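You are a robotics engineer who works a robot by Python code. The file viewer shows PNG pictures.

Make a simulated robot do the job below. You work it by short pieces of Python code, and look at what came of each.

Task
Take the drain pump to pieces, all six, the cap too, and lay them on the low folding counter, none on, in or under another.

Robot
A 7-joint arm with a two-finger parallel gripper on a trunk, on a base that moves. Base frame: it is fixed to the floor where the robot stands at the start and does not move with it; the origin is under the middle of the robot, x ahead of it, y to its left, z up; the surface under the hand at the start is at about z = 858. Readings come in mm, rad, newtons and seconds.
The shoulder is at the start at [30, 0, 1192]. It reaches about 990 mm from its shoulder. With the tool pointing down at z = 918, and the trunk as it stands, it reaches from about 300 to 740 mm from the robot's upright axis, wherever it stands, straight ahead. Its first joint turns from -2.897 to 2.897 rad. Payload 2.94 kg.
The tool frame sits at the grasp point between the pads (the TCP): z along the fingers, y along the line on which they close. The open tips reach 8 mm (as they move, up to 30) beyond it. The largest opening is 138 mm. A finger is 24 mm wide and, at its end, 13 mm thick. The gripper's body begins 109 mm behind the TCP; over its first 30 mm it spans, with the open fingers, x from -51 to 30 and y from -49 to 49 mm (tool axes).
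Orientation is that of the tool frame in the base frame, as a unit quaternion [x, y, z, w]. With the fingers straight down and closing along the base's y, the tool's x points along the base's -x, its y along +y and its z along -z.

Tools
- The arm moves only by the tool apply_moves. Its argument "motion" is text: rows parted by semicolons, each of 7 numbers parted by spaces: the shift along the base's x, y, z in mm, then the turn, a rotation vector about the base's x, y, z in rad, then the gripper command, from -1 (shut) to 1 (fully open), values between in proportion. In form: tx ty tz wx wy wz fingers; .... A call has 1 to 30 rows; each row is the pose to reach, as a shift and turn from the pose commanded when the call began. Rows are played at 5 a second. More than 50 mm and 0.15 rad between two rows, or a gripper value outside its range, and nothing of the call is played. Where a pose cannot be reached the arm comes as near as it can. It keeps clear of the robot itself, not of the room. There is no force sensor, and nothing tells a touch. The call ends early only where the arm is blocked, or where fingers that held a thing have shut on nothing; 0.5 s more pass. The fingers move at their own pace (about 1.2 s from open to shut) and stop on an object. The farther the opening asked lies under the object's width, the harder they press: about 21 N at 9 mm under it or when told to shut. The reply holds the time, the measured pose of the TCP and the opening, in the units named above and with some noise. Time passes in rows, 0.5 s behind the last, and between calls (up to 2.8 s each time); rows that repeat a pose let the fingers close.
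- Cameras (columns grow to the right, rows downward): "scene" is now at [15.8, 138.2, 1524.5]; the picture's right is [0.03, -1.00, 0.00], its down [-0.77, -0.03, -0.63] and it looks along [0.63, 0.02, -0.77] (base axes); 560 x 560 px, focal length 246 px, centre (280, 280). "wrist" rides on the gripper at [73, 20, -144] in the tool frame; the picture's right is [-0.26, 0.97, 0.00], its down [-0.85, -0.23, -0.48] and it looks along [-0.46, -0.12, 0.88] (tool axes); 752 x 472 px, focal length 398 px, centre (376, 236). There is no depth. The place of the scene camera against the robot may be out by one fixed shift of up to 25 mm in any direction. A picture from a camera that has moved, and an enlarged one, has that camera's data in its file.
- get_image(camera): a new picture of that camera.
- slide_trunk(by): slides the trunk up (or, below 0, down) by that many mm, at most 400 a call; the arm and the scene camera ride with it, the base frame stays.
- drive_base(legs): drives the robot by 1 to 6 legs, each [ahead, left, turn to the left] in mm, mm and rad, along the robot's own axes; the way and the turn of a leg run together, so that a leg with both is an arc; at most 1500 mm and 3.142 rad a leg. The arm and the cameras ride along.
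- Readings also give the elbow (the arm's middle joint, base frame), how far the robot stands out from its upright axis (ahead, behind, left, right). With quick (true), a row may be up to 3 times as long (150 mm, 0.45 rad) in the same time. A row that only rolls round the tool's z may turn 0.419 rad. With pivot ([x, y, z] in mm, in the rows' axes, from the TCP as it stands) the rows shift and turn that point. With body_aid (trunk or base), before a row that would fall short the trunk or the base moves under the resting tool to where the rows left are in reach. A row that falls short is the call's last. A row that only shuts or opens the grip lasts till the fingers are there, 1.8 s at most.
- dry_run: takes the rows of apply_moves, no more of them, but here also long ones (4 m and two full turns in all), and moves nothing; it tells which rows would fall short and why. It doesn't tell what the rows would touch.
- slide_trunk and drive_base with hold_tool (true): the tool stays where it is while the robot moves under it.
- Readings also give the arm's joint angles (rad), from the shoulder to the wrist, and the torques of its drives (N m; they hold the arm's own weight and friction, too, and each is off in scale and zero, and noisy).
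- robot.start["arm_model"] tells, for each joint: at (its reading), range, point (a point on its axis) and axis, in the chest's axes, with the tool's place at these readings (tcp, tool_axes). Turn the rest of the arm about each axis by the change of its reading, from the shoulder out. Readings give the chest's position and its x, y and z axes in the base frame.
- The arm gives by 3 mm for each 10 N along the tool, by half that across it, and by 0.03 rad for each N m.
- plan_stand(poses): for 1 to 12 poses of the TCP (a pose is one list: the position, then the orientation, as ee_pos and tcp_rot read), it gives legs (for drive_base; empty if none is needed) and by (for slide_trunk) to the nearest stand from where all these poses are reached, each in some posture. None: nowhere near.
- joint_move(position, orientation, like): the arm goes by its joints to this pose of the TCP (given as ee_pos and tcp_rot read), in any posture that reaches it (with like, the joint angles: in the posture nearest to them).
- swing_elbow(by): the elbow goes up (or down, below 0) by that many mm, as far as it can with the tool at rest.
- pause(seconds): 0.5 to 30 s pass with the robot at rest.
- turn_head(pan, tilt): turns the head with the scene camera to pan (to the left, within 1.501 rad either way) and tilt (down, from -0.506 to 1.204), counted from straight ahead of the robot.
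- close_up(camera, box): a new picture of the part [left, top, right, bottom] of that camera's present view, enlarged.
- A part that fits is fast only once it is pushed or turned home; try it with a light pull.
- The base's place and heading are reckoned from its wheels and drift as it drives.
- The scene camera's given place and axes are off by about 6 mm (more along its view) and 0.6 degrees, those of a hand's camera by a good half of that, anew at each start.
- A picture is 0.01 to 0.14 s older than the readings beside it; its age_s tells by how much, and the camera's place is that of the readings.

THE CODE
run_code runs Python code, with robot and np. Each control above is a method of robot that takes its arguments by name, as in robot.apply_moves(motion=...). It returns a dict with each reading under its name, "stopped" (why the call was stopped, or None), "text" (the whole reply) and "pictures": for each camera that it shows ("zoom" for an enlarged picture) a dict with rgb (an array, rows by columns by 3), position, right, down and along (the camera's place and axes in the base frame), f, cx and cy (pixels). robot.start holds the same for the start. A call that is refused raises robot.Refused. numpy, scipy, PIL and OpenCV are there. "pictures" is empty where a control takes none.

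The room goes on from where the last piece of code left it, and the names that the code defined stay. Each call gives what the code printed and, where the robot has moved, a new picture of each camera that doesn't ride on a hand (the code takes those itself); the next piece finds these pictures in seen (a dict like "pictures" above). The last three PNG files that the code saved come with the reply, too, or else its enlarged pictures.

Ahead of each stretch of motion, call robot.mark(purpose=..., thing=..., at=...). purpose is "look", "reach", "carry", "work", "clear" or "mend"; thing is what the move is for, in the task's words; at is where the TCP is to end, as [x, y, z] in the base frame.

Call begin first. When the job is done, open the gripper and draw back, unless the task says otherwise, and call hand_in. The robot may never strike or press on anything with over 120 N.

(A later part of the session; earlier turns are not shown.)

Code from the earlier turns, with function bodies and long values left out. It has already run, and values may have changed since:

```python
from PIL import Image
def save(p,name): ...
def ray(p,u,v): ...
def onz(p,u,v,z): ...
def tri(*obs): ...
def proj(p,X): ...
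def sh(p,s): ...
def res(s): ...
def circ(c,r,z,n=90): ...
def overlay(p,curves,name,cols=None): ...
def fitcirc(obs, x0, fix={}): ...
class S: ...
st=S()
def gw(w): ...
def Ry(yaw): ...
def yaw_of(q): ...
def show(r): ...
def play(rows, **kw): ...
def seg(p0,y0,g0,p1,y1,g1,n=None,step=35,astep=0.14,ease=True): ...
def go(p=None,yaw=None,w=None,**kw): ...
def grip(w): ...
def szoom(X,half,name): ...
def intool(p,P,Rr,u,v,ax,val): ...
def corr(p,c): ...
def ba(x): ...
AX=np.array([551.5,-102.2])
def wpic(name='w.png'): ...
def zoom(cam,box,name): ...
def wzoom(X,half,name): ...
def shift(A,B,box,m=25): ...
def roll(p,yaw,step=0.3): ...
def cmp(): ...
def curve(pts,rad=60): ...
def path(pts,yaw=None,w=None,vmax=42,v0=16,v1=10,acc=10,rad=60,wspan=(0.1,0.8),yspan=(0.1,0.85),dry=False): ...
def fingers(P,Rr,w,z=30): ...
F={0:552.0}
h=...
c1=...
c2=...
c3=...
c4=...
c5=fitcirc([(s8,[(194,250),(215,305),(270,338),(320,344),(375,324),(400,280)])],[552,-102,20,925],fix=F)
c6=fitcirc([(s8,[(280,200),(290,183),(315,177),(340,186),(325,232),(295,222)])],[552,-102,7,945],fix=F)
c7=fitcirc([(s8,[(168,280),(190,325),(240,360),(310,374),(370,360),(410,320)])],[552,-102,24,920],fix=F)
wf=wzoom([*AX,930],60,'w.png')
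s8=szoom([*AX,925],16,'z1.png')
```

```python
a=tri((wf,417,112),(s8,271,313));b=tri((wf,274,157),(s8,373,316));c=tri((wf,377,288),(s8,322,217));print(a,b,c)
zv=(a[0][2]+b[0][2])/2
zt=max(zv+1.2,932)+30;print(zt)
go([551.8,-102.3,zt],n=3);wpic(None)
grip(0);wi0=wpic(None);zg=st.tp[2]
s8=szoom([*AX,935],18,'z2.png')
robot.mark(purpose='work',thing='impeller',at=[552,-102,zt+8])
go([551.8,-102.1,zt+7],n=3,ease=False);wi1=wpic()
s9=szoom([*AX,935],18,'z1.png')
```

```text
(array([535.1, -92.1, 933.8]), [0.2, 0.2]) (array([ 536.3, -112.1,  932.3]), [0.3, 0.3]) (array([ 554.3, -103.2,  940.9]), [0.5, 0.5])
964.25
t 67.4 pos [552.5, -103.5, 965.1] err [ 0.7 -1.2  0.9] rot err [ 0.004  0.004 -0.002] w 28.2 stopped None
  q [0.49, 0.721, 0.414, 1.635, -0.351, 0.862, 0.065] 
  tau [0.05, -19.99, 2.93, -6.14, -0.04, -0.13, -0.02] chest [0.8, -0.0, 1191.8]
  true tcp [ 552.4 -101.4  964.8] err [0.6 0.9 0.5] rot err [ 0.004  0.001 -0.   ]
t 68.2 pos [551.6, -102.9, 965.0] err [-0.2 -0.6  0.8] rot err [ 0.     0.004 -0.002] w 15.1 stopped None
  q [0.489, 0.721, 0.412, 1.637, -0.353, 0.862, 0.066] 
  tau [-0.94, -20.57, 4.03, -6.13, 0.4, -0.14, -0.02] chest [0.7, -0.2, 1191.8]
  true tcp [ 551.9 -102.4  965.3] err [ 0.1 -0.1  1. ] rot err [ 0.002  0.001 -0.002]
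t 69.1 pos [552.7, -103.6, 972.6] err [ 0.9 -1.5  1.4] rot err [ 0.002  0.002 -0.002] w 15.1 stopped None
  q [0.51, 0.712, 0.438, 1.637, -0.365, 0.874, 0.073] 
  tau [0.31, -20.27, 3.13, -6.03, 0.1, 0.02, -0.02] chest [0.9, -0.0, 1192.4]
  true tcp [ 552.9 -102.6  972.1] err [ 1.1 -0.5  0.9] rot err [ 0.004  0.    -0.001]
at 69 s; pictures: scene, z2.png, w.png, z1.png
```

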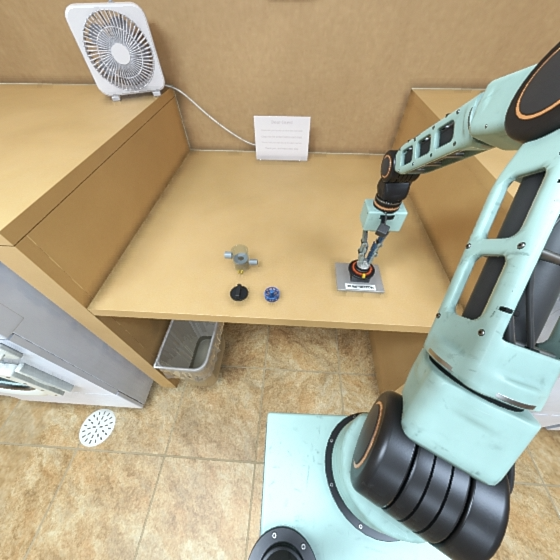

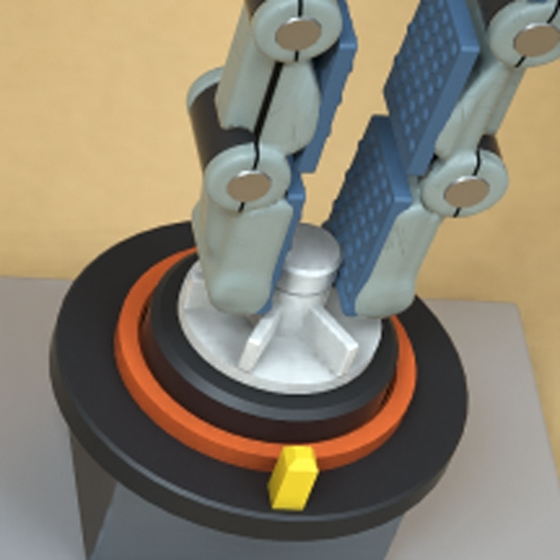

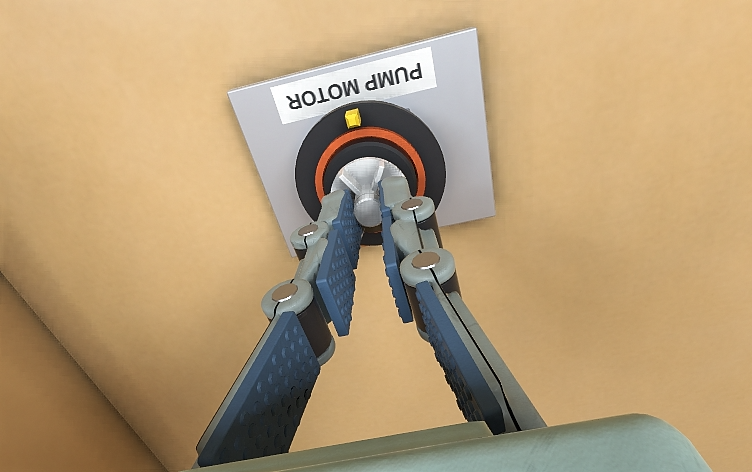

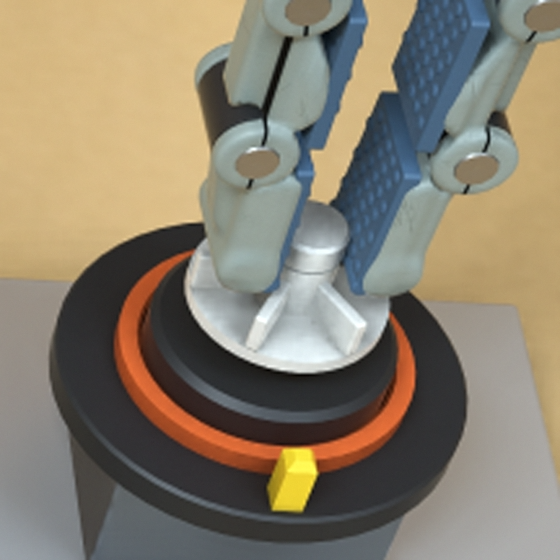

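```python
go([551.4,-102.0,1005],n=5,ease=False);wi1=wpic()
s9=szoom([*AX,940],20,'z1.png')
```

```text
t 70.4 pos [550.8, -101.8, 1005.2] err [-0.6  0.2  0.2] rot err [ 0.006  0.    -0.002] w 15.1 stopped None
  q [0.518, 0.66, 0.454, 1.623, -0.333, 0.941, 0.054] 
  tau [0.88, -19.2, 3.31, -7.17, 0.12, 0.03, -0.12] chest [0.7, -0.0, 1192.3]
  true tcp [ 550.9 -101.4 1004.6] err [-0.5  0.6 -0.4] rot err [ 0.002  0.001 -0.001]
at 70 s; pictures: scene, w.png, z1.png
```

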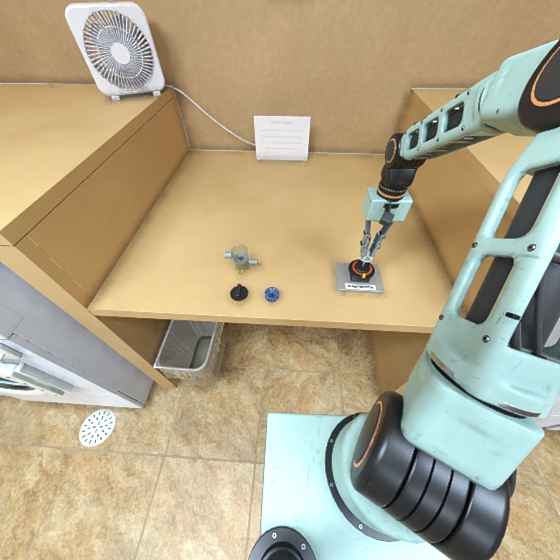

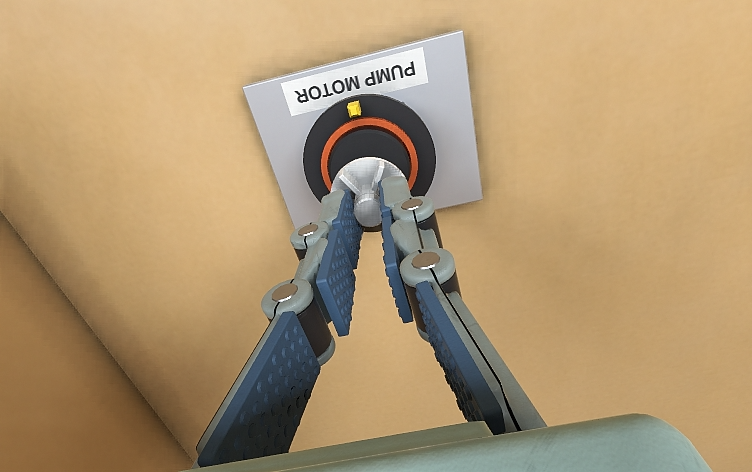

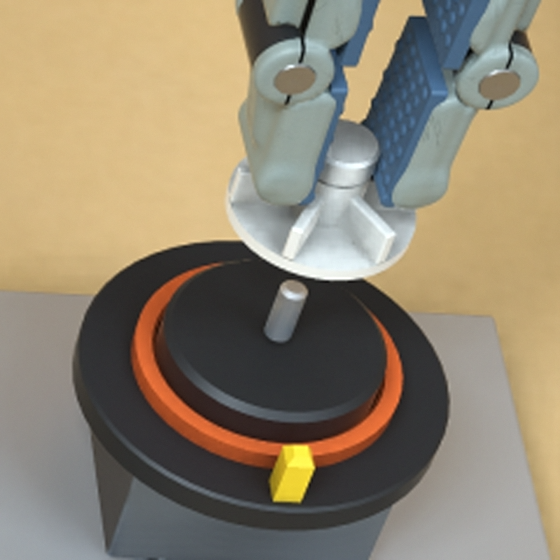

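```python
robot.mark(purpose='carry',thing='impeller',at=[590,165,902])
r=path([[556,-40,1010],[590,165,975],[590,165,902]],rad=60,v1=6,acc=8)
we=wpic();s7=szoom([590,165,880],18,'z1.png');wg=wzoom([600,300,890],95,'z2.png')
```

```text
t 73.1 pos [591.0, 163.8, 902.2] err [ 1.  -1.2  0.2] rot err [ 0.006  0.    -0.002] w 15.1 stopped None
  q [-0.028, 0.949, 0.403, 1.41, -0.422, 0.869, 0.555] 
  tau [0.88, -23.25, 3.8, -6.04, 0.02, -0.04, -0.03] chest [0.6, -0.0, 1192.0]
  true tcp [591.7 164.6 902.7] err [ 1.7 -0.4  0.7] rot err [ 0.004  0.002 -0.001]
at 73 s; pictures: scene, w.png, z1.png, z2.png
```

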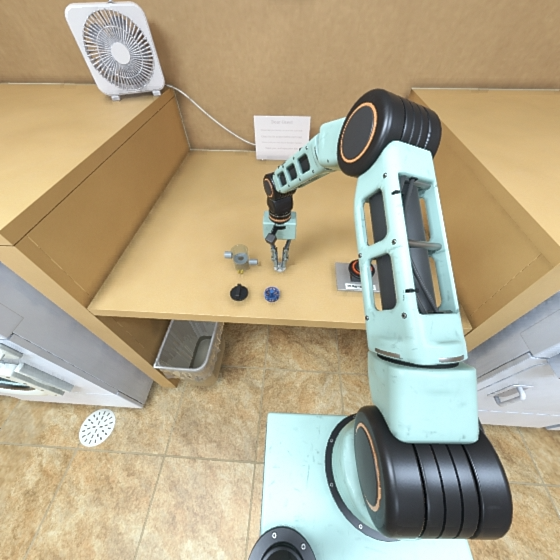

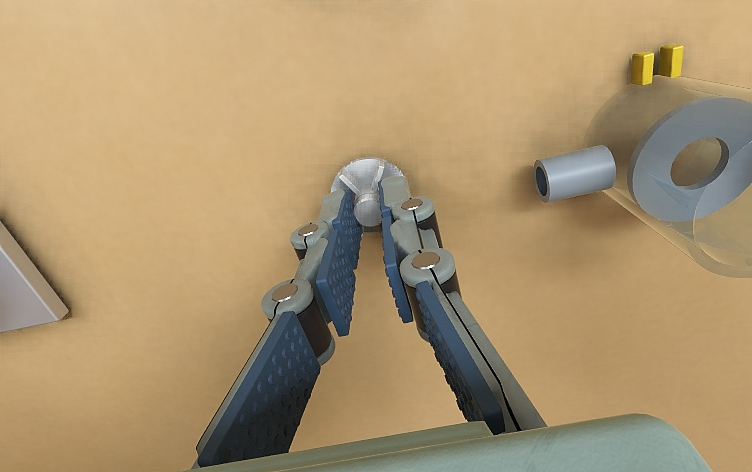

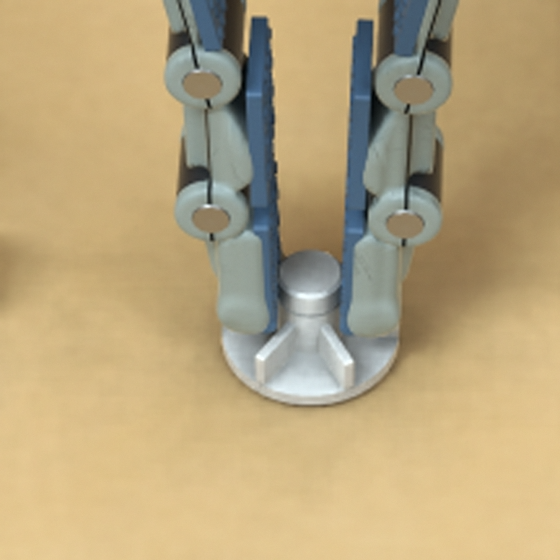

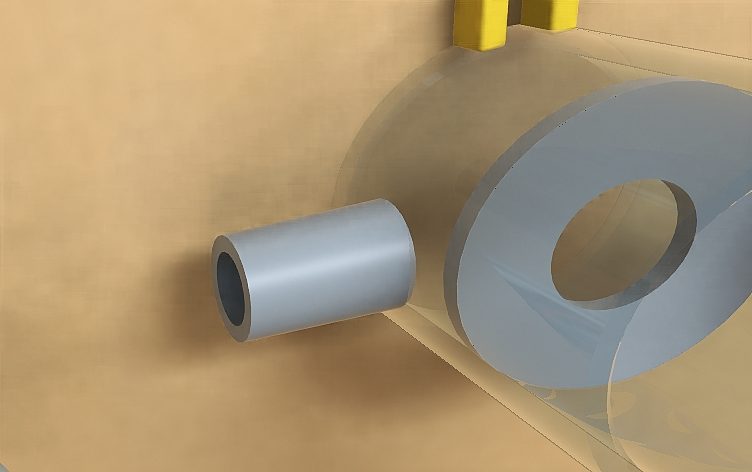

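```python
print('shaft top',fitcirc([(s9,[(281,286),(293,281),(307,290),(295,296)])],[552,-102,3,936],fix={0:552}))
robot.mark(purpose='clear',thing='impeller',at=[590,165,950])
play([([590,165,901],st.R,-1),([590,165,901],st.R,gw(26))])
wg=wzoom([591,165,870],40,'z2.png')
robot.mark(purpose='reach',thing='seal ring',at=[552,-102,938])
r=path([[590,165,990],[552,-102,990],[552,-102,958]],w=78,rad=50,wspan=(0.25,0.7))
we=wpic(None);wf=wzoom([*AX,915],90,'w.png');s8=szoom([*AX,905],24,'z1.png')
```

```text
shaft top (array([ 552. , -102.6,    2.6,  936.6]), 0.27)
t 73.7 pos [591.3, 164.5, 900.3] err [ 1.3 -0.5 -0.7] rot err [-0.004  0.004 -0.002] w 26.1 stopped None
  q [-0.037, 0.951, 0.396, 1.408, -0.428, 0.871, 0.564] 
  tau [0.51, -22.32, 3.71, -6.54, 0.13, 0.04, -0.11] chest [0.8, -0.1, 1192.0]
t 76.4 pos [551.7, -102.7, 956.9] err [-0.3 -0.7 -1.1] rot err [ 0.002 -0.002  0.002] w 78.2 stopped None
  q [0.496, 0.733, 0.419, 1.644, -0.37, 0.841, 0.077] 
  tau [0.09, -20.73, 2.96, -5.97, -0.05, -0.17, -0.02] chest [0.7, -0.0, 1192.0]
  true tcp [ 552.9 -101.8  957.1] err [ 0.9  0.2 -0.9] rot err [ 0.002 -0.003  0.001]
at 76 s; pictures: scene, z2.png, w.png, z1.png
```

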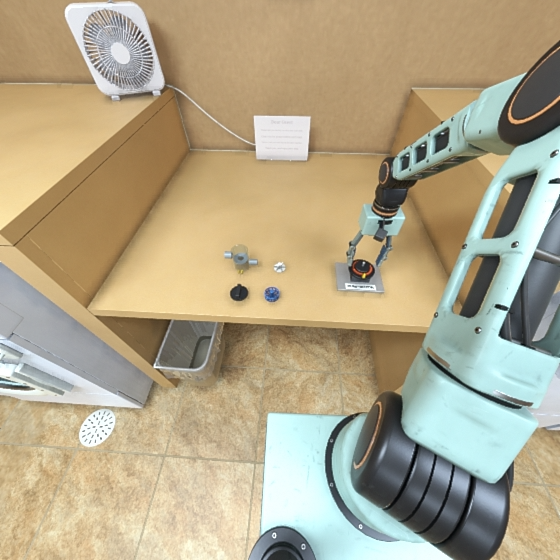

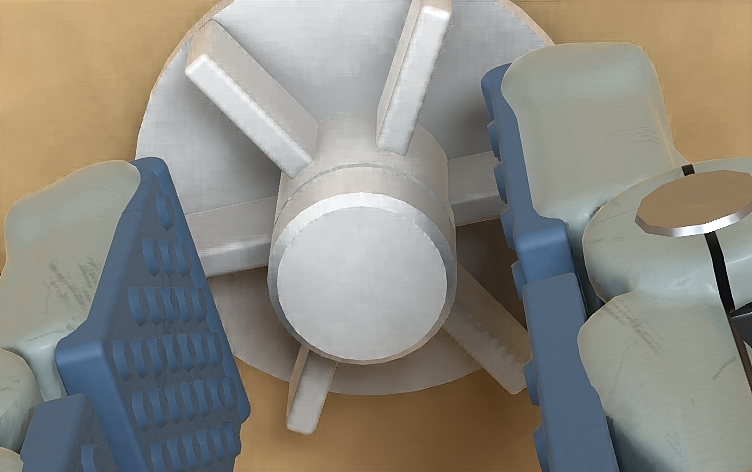

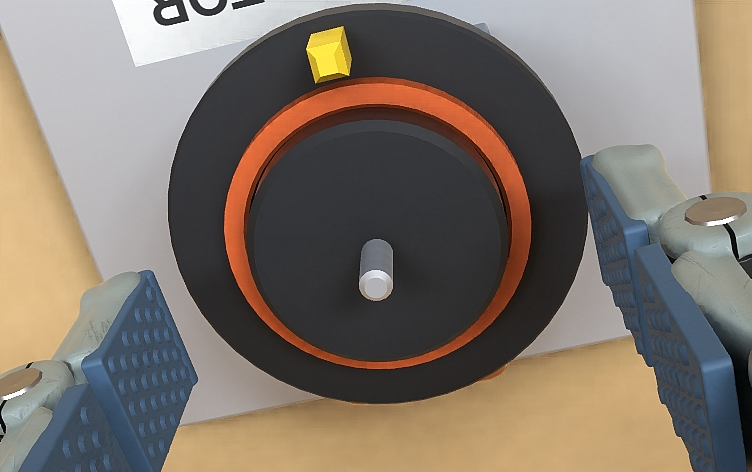

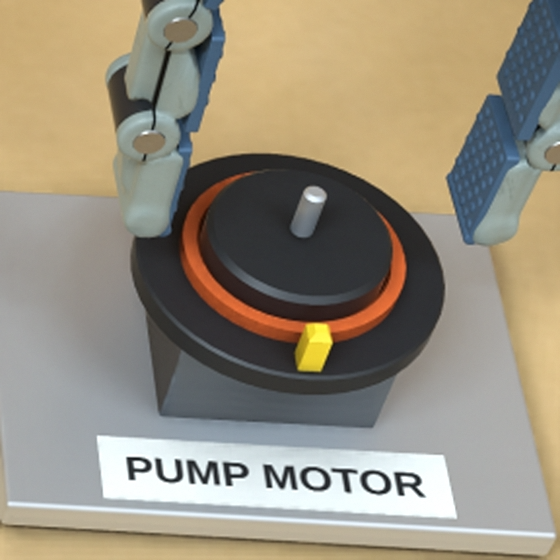

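```python
a=tri((wf,153,271),(s8,467,243));b=tri((wf,198,381),(s8,447,177));print(a,b,st.tp[2]-a[0][2],st.tp[2]-b[0][2])
print(intool(wf,st.tp,st.tR,153,271,0,11.9),intool(wf,st.tp,st.tR,198,381,0,-11.9),intool(wf,st.tp,st.tR,581,161,0,11.9))
c=fitcirc([(wf,[(225,225),(245,150),(300,100),(375,82),(450,102),(505,150),(531,225),(500,310),(440,354),(375,368),(300,348),(245,295)]),(s8,[(183,240),(200,280),(250,315),(290,325),(350,320),(390,298),(406,265),(390,228),(200,198)])],[552,-102,30,913]);print('seal top',c)
c=fitcirc([(wf,[(168,205),(200,105),(280,32),(378,10),(480,35),(560,110),(588,205),(560,305),(480,378),(378,403),(270,375),(195,305)]),(s8,[(134,250),(160,312),(220,358),(310,378),(400,353),(444,280),(420,220),(350,170),(260,154)])],[552,-102,41,909]);print('flange top',c)
print('shaft',tri((wf,375,287),(s8,315,193)))
```

```text
(array([ 541.7, -141.8,  929.2]), [0.9, 0.9]) (array([ 565. , -141.4,  930.2]), [0.6, 0.6]) 27.892456452493434 26.892456452493434
[ 11.9 -38.4  25.7] [-11.9 -38.9  26.4] [11.9 38.8 25. ]
seal top (array([ 551.2, -101.6,   29.1,  915.8]), 0.44)
flange top (array([ 552.2, -102. ,   41.5,  908.7]), 0.63)
shaft (array([ 552.1, -102.3,  936.6]), [0.2, 0.2])
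at 76 s; pictures: none, as the robot has not moved
```

```python
go([551.6,-102.2,938.0],w=70,n=3);wpic(None)
if abs(st.tp[2]-937.6)>0.9:
    go([551.6,-102.2,938.0-(st.tp[2]-937.6)],n=1);wpic(None)
grip(51);wpic(None);zg=st.tp[2]
s8=szoom([*AX,915],20,'z2.png')
robot.mark(purpose='carry',thing='seal ring',at=[470,75,886])
go([551.6,-102.2,st.p[2]+8],n=2,ease=False);we=wpic()
s9=szoom([*AX,915],20,'z1.png')
```

```text
t 77.4 pos [550.8, -102.4, 939.8] err [-0.8 -0.2  1.8] rot err [ 0.002 -0.002  0.002] w 70.1 stopped None
  q [0.483, 0.763, 0.401, 1.653, -0.382, 0.803, 0.087] 
  tau [0.11, -20.21, 3.18, -6.25, 0.0, -0.13, -0.03] chest [0.6, -0.0, 1192.0]
  true tcp [ 551.  -101.9  939.2] err [-0.6  0.3  1.2] rot err [-0.001 -0.003 -0.001]
t 77.7 pos [551.2, -102.2, 939.4] err [-0.4  0.   3. ] rot err [ 0.002 -0.002  0.002] w 70.1 stopped None
  q [0.483, 0.764, 0.401, 1.653, -0.384, 0.803, 0.087] 
  tau [0.16, -18.93, 2.49, -5.69, -0.1, -0.29, -0.04] chest [0.6, -0.0, 1192.0]
  true tcp [ 551.5 -101.8  938.7] err [-0.1  0.4  2.3] rot err [-0.001 -0.004 -0.001]
t 78.8 pos [552.0, -103.3, 938.9] err [ 0.4 -1.1  2.5] rot err [ 0.    -0.004  0.002] w 59.6 stopped None
  q [0.482, 0.763, 0.401, 1.653, -0.384, 0.803, 0.087] 
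  tau [0.57, -18.12, 2.61, -4.97, 0.03, -0.18, -0.08] chest [0.3, 0.1, 1192.0]
  true tcp [ 551.5 -101.9  939.8] err [-0.1  0.3  3.4] rot err [-0.002 -0.005 -0.001]
t 79.6 pos [551.6, -101.1, 944.8] err [0.  1.1 0.4] rot err [ 0.    -0.002  0.   ] w 59.6 stopped None
  q [0.483, 0.749, 0.403, 1.658, -0.379, 0.81, 0.087] 
  tau [-0.42, -20.43, 3.59, -5.53, 0.29, 0.16, -0.03] chest [0.7, -0.1, 1192.0]
  true tcp [ 551.9 -101.9  944. ] err [ 0.3  0.3 -0.4] rot err [-0.003 -0.005  0.   ]
at 80 s; pictures: scene, z2.png, w.png, z1.png
```

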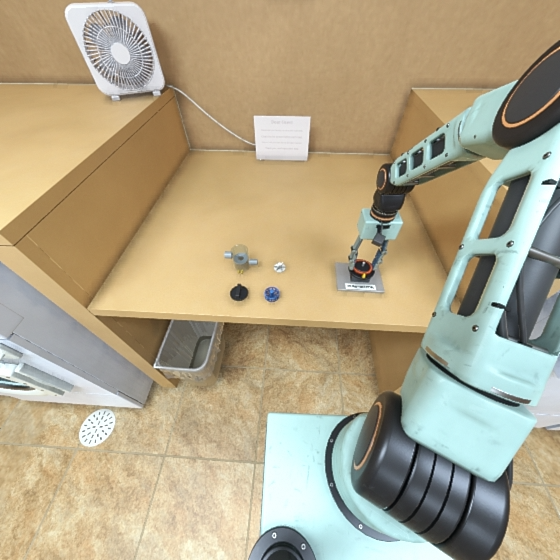

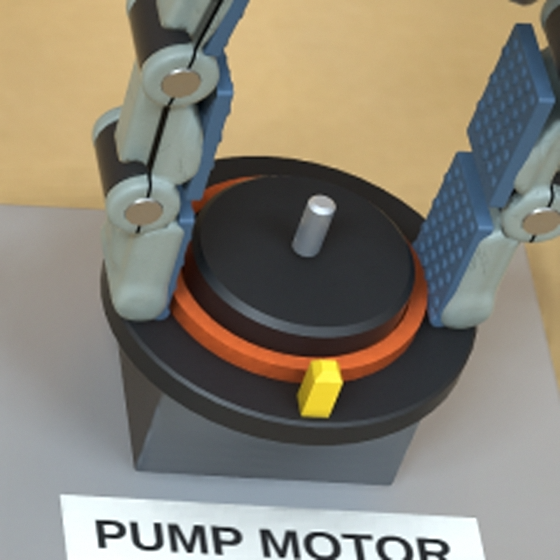

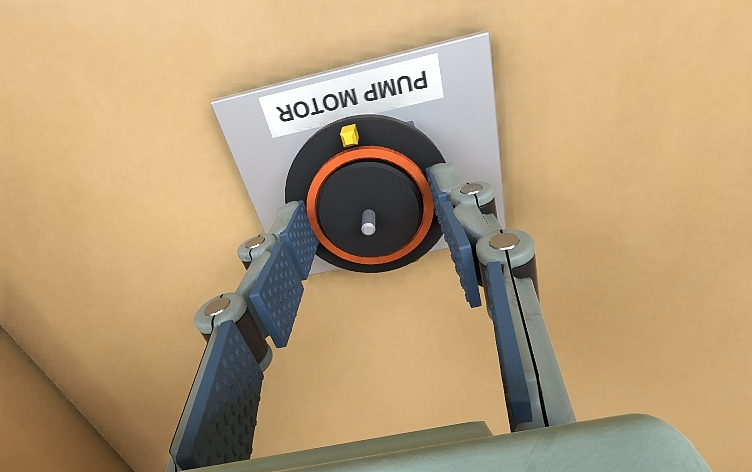

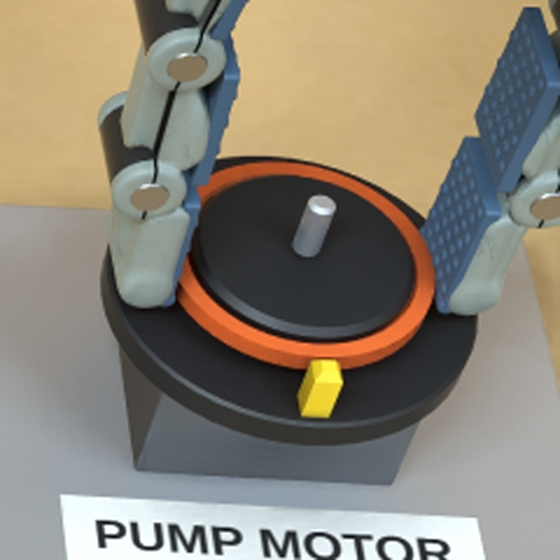

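```python
r=path([[551.6,-102.2,1000],[470,72,985],[470,72,888]],rad=32,v0=6,v1=6,acc=7)
we=wpic();s7=szoom([470,72,870],20,'z1.png')
```

```text
t 82.5 pos [470.3, 72.0, 888.8] err [0.3 0.  0.8] rot err [0.002 0.    0.   ] w 59.6 stopped None
  q [0.147, 0.709, 0.374, 1.979, -0.478, 0.539, 0.56] 
  tau [0.4, -18.5, 2.66, -4.01, -0.01, -0.14, -0.03] chest [0.8, -0.0, 1192.4]
  true tcp [471.8  71.6 888.1] err [ 1.8 -0.4  0.1] rot err [ 0.    -0.001 -0.   ]
at 83 s; pictures: scene, w.png, z1.png
```

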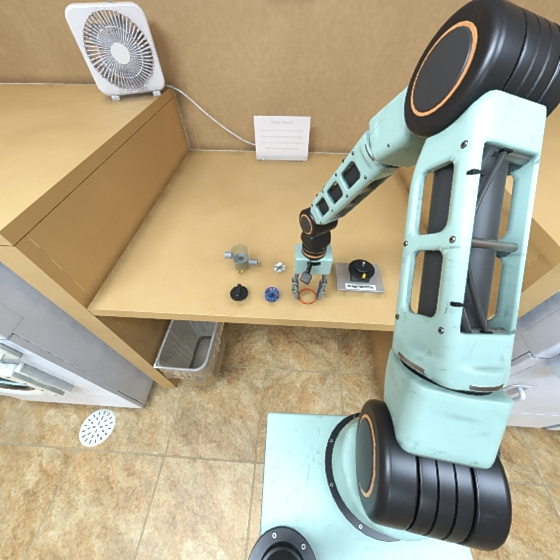

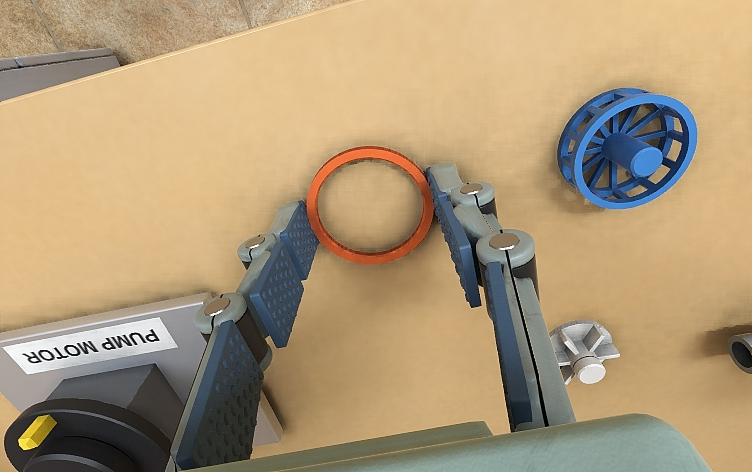

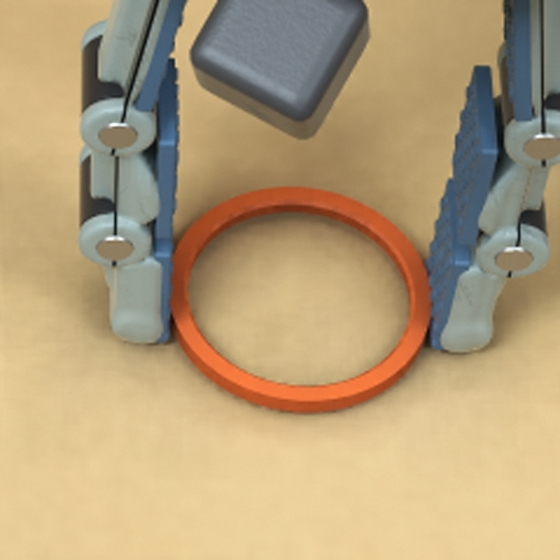

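```python
def enh(p,box,name,g=0.5,k=3):
    a=p['rgb'][box[1]:box[3],box[0]:box[2]].astype(float)/255
    lo,hi=np.percentile(a,0.2),np.percentile(a,97)
    a=np.clip((a-lo)/(hi-lo),0,1)**g
    Image.fromarray((a*255).astype(np.uint8)).resize((int(a.shape[1]*k),int(a.shape[0]*k)),Image.LANCZOS).save(name)
m1=zoom('wrist',[0,330,226,472],'z0.png')
enh(wf,[270,150,490,340],'e1.png',k=4)
enh(m1,[0,0,752,472],'e2.png',g=0.6,k=1.5)
m2=szoom([*AX,885],29,'e3.png')
```

```text
at 83 s; pictures: e1.png, e2.png, e3.png
```

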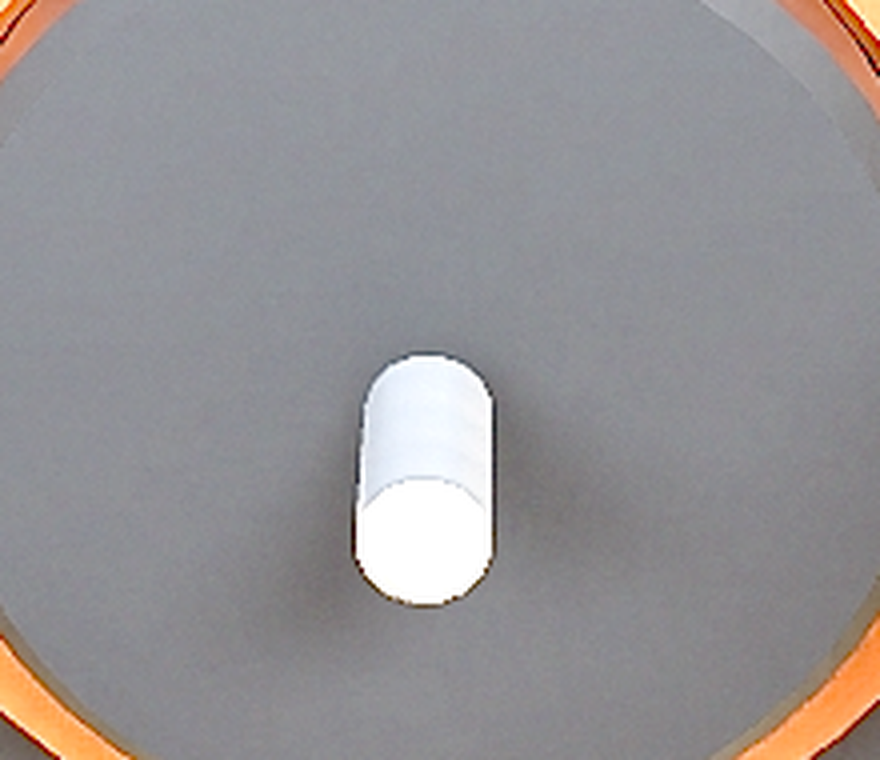

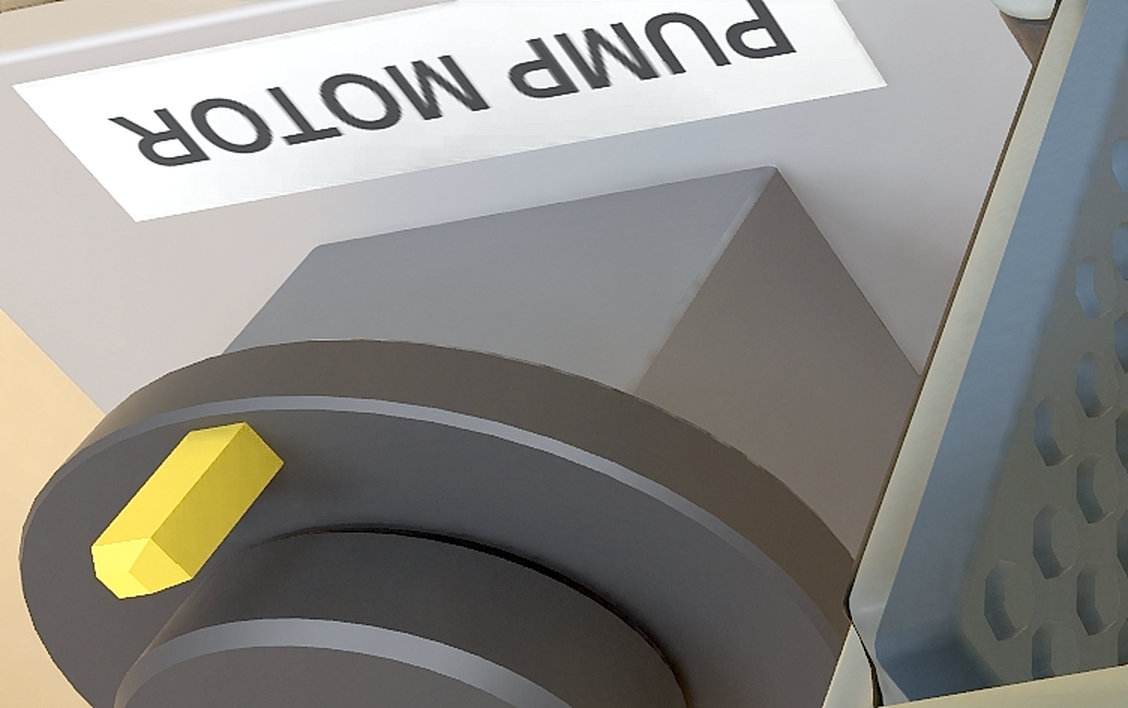

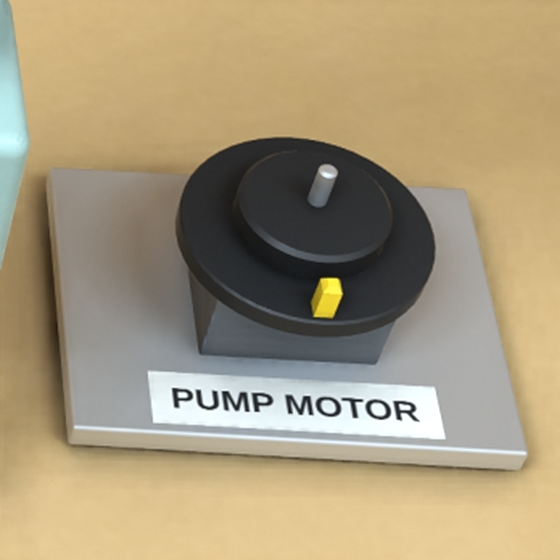

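```python
robot.mark(purpose='clear',thing='seal ring',at=[450,60,1080])
grip(74)
r=path([[470,72,970],[450,60,1080]],w=138,rad=40,wspan=(0.35,0.95))
we=wpic();wg=wzoom([600,300,890],60,'z2.png')
f1=zoom('scene',[210,195,400,345],'z1.png')
```

```text
t 83.3 pos [470.2, 71.9, 888.9] err [ 0.2 -0.1  0.9] rot err [0.002 0.    0.   ] w 73.7 stopped None
  q [0.147, 0.709, 0.374, 1.979, -0.478, 0.539, 0.56] 
  tau [0.65, -17.71, 2.71, -4.52, 0.06, -0.05, -0.09] chest [0.7, -0.0, 1192.4]
t 85.2 pos [448.4, 58.9, 1080.4] err [-1.6 -1.1  0.4] rot err [0.002 0.002 0.   ] w 137.5 stopped None
  q [0.344, 0.283, 0.557, 1.958, -0.18, 0.951, 0.3] 
  tau [-0.05, -12.97, 1.71, -7.38, 0.04, 0.01, -0.04] chest [0.7, -0.0, 1192.4]
  true tcp [ 450.1   59.  1082. ] err [ 0.1 -1.   2. ] rot err [ 0. -0.  0.]
at 85 s; pictures: scene, w.png, z2.png, z1.png
```

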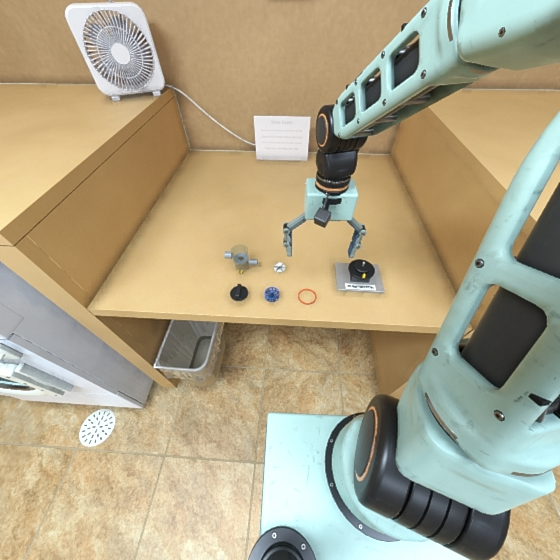

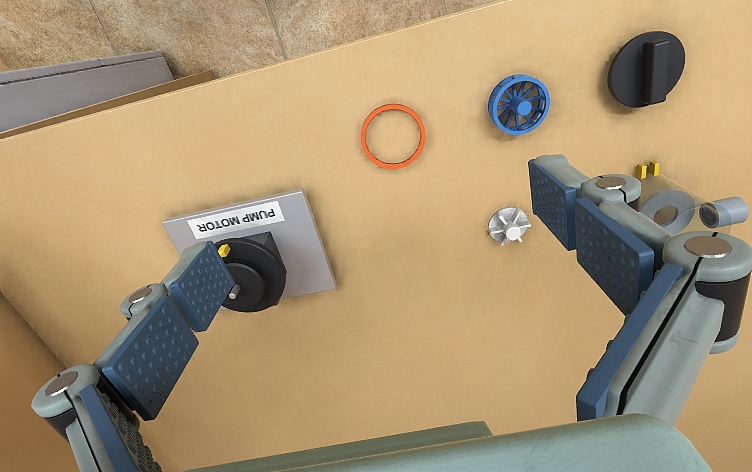

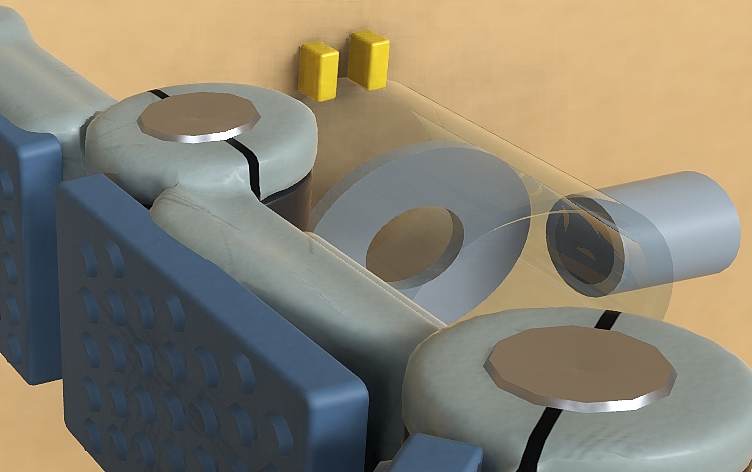

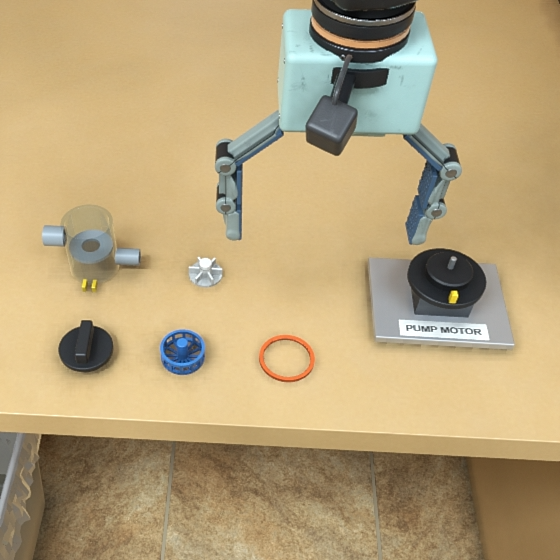

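```python
h1=szoom([600,300,895],22,'z0.png');enh(h1,[100,100,460,460],'e1.png',g=1.3,k=2.5)
h2=zoom('wrist',[655,180,735,230],'z0.png');enh(h2,[0,0,752,472],'e2.png',g=1.5,k=1.6)
d=fitcirc([(wg,[(332,195),(380,160),(440,147),(500,160),(531,215),(510,275),(470,313)])],[600,300,26,895],fix={3:895.5});print('disc',d)
```

```text
disc (array([599.9, 296.1,  26.6, 895.5]), 0.33)
at 85 s; pictures: e1.png, z0.png, e2.png
```

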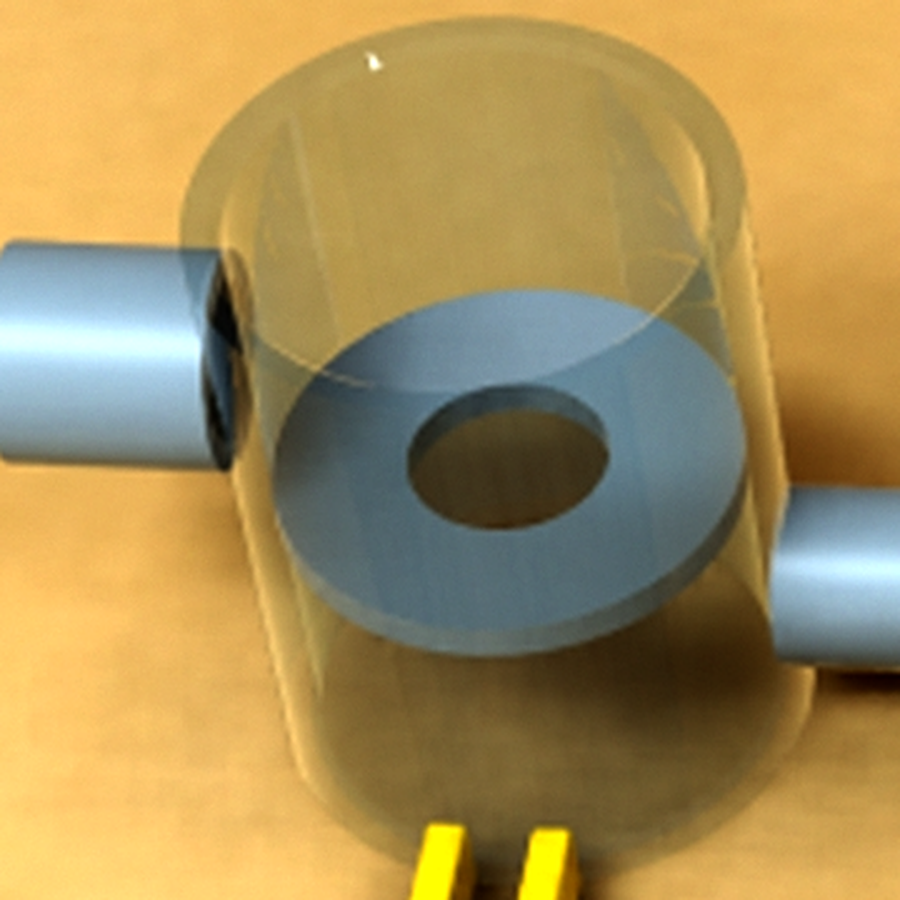

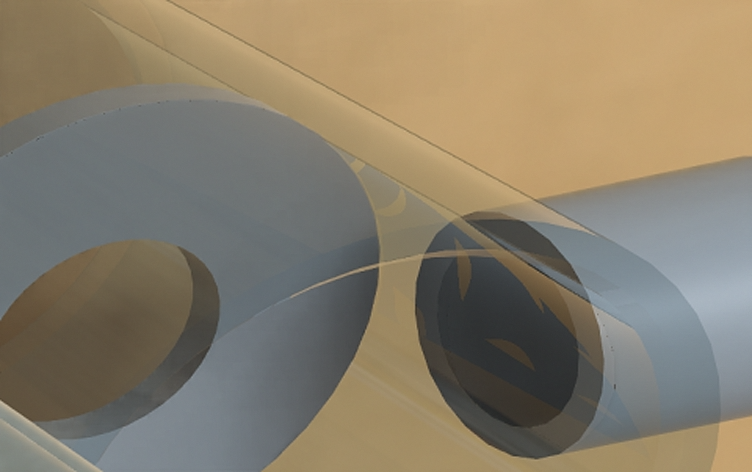

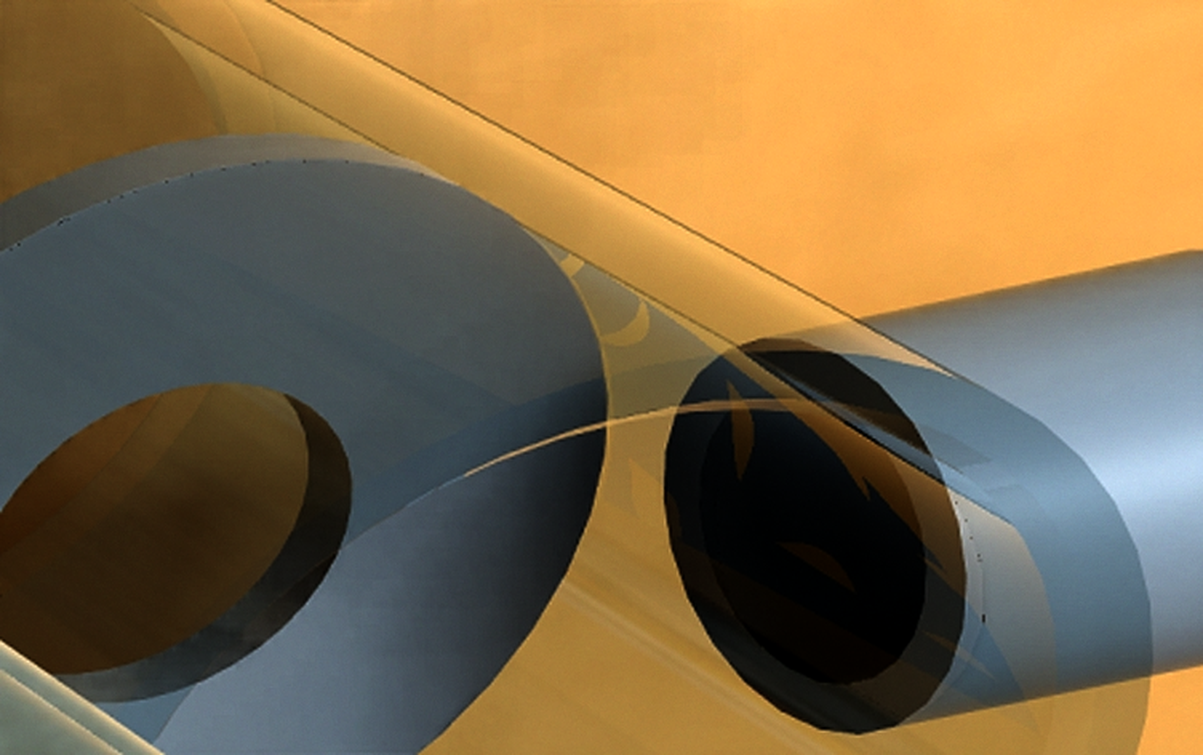

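Request:
hand_in()

```text
Handed in.
```

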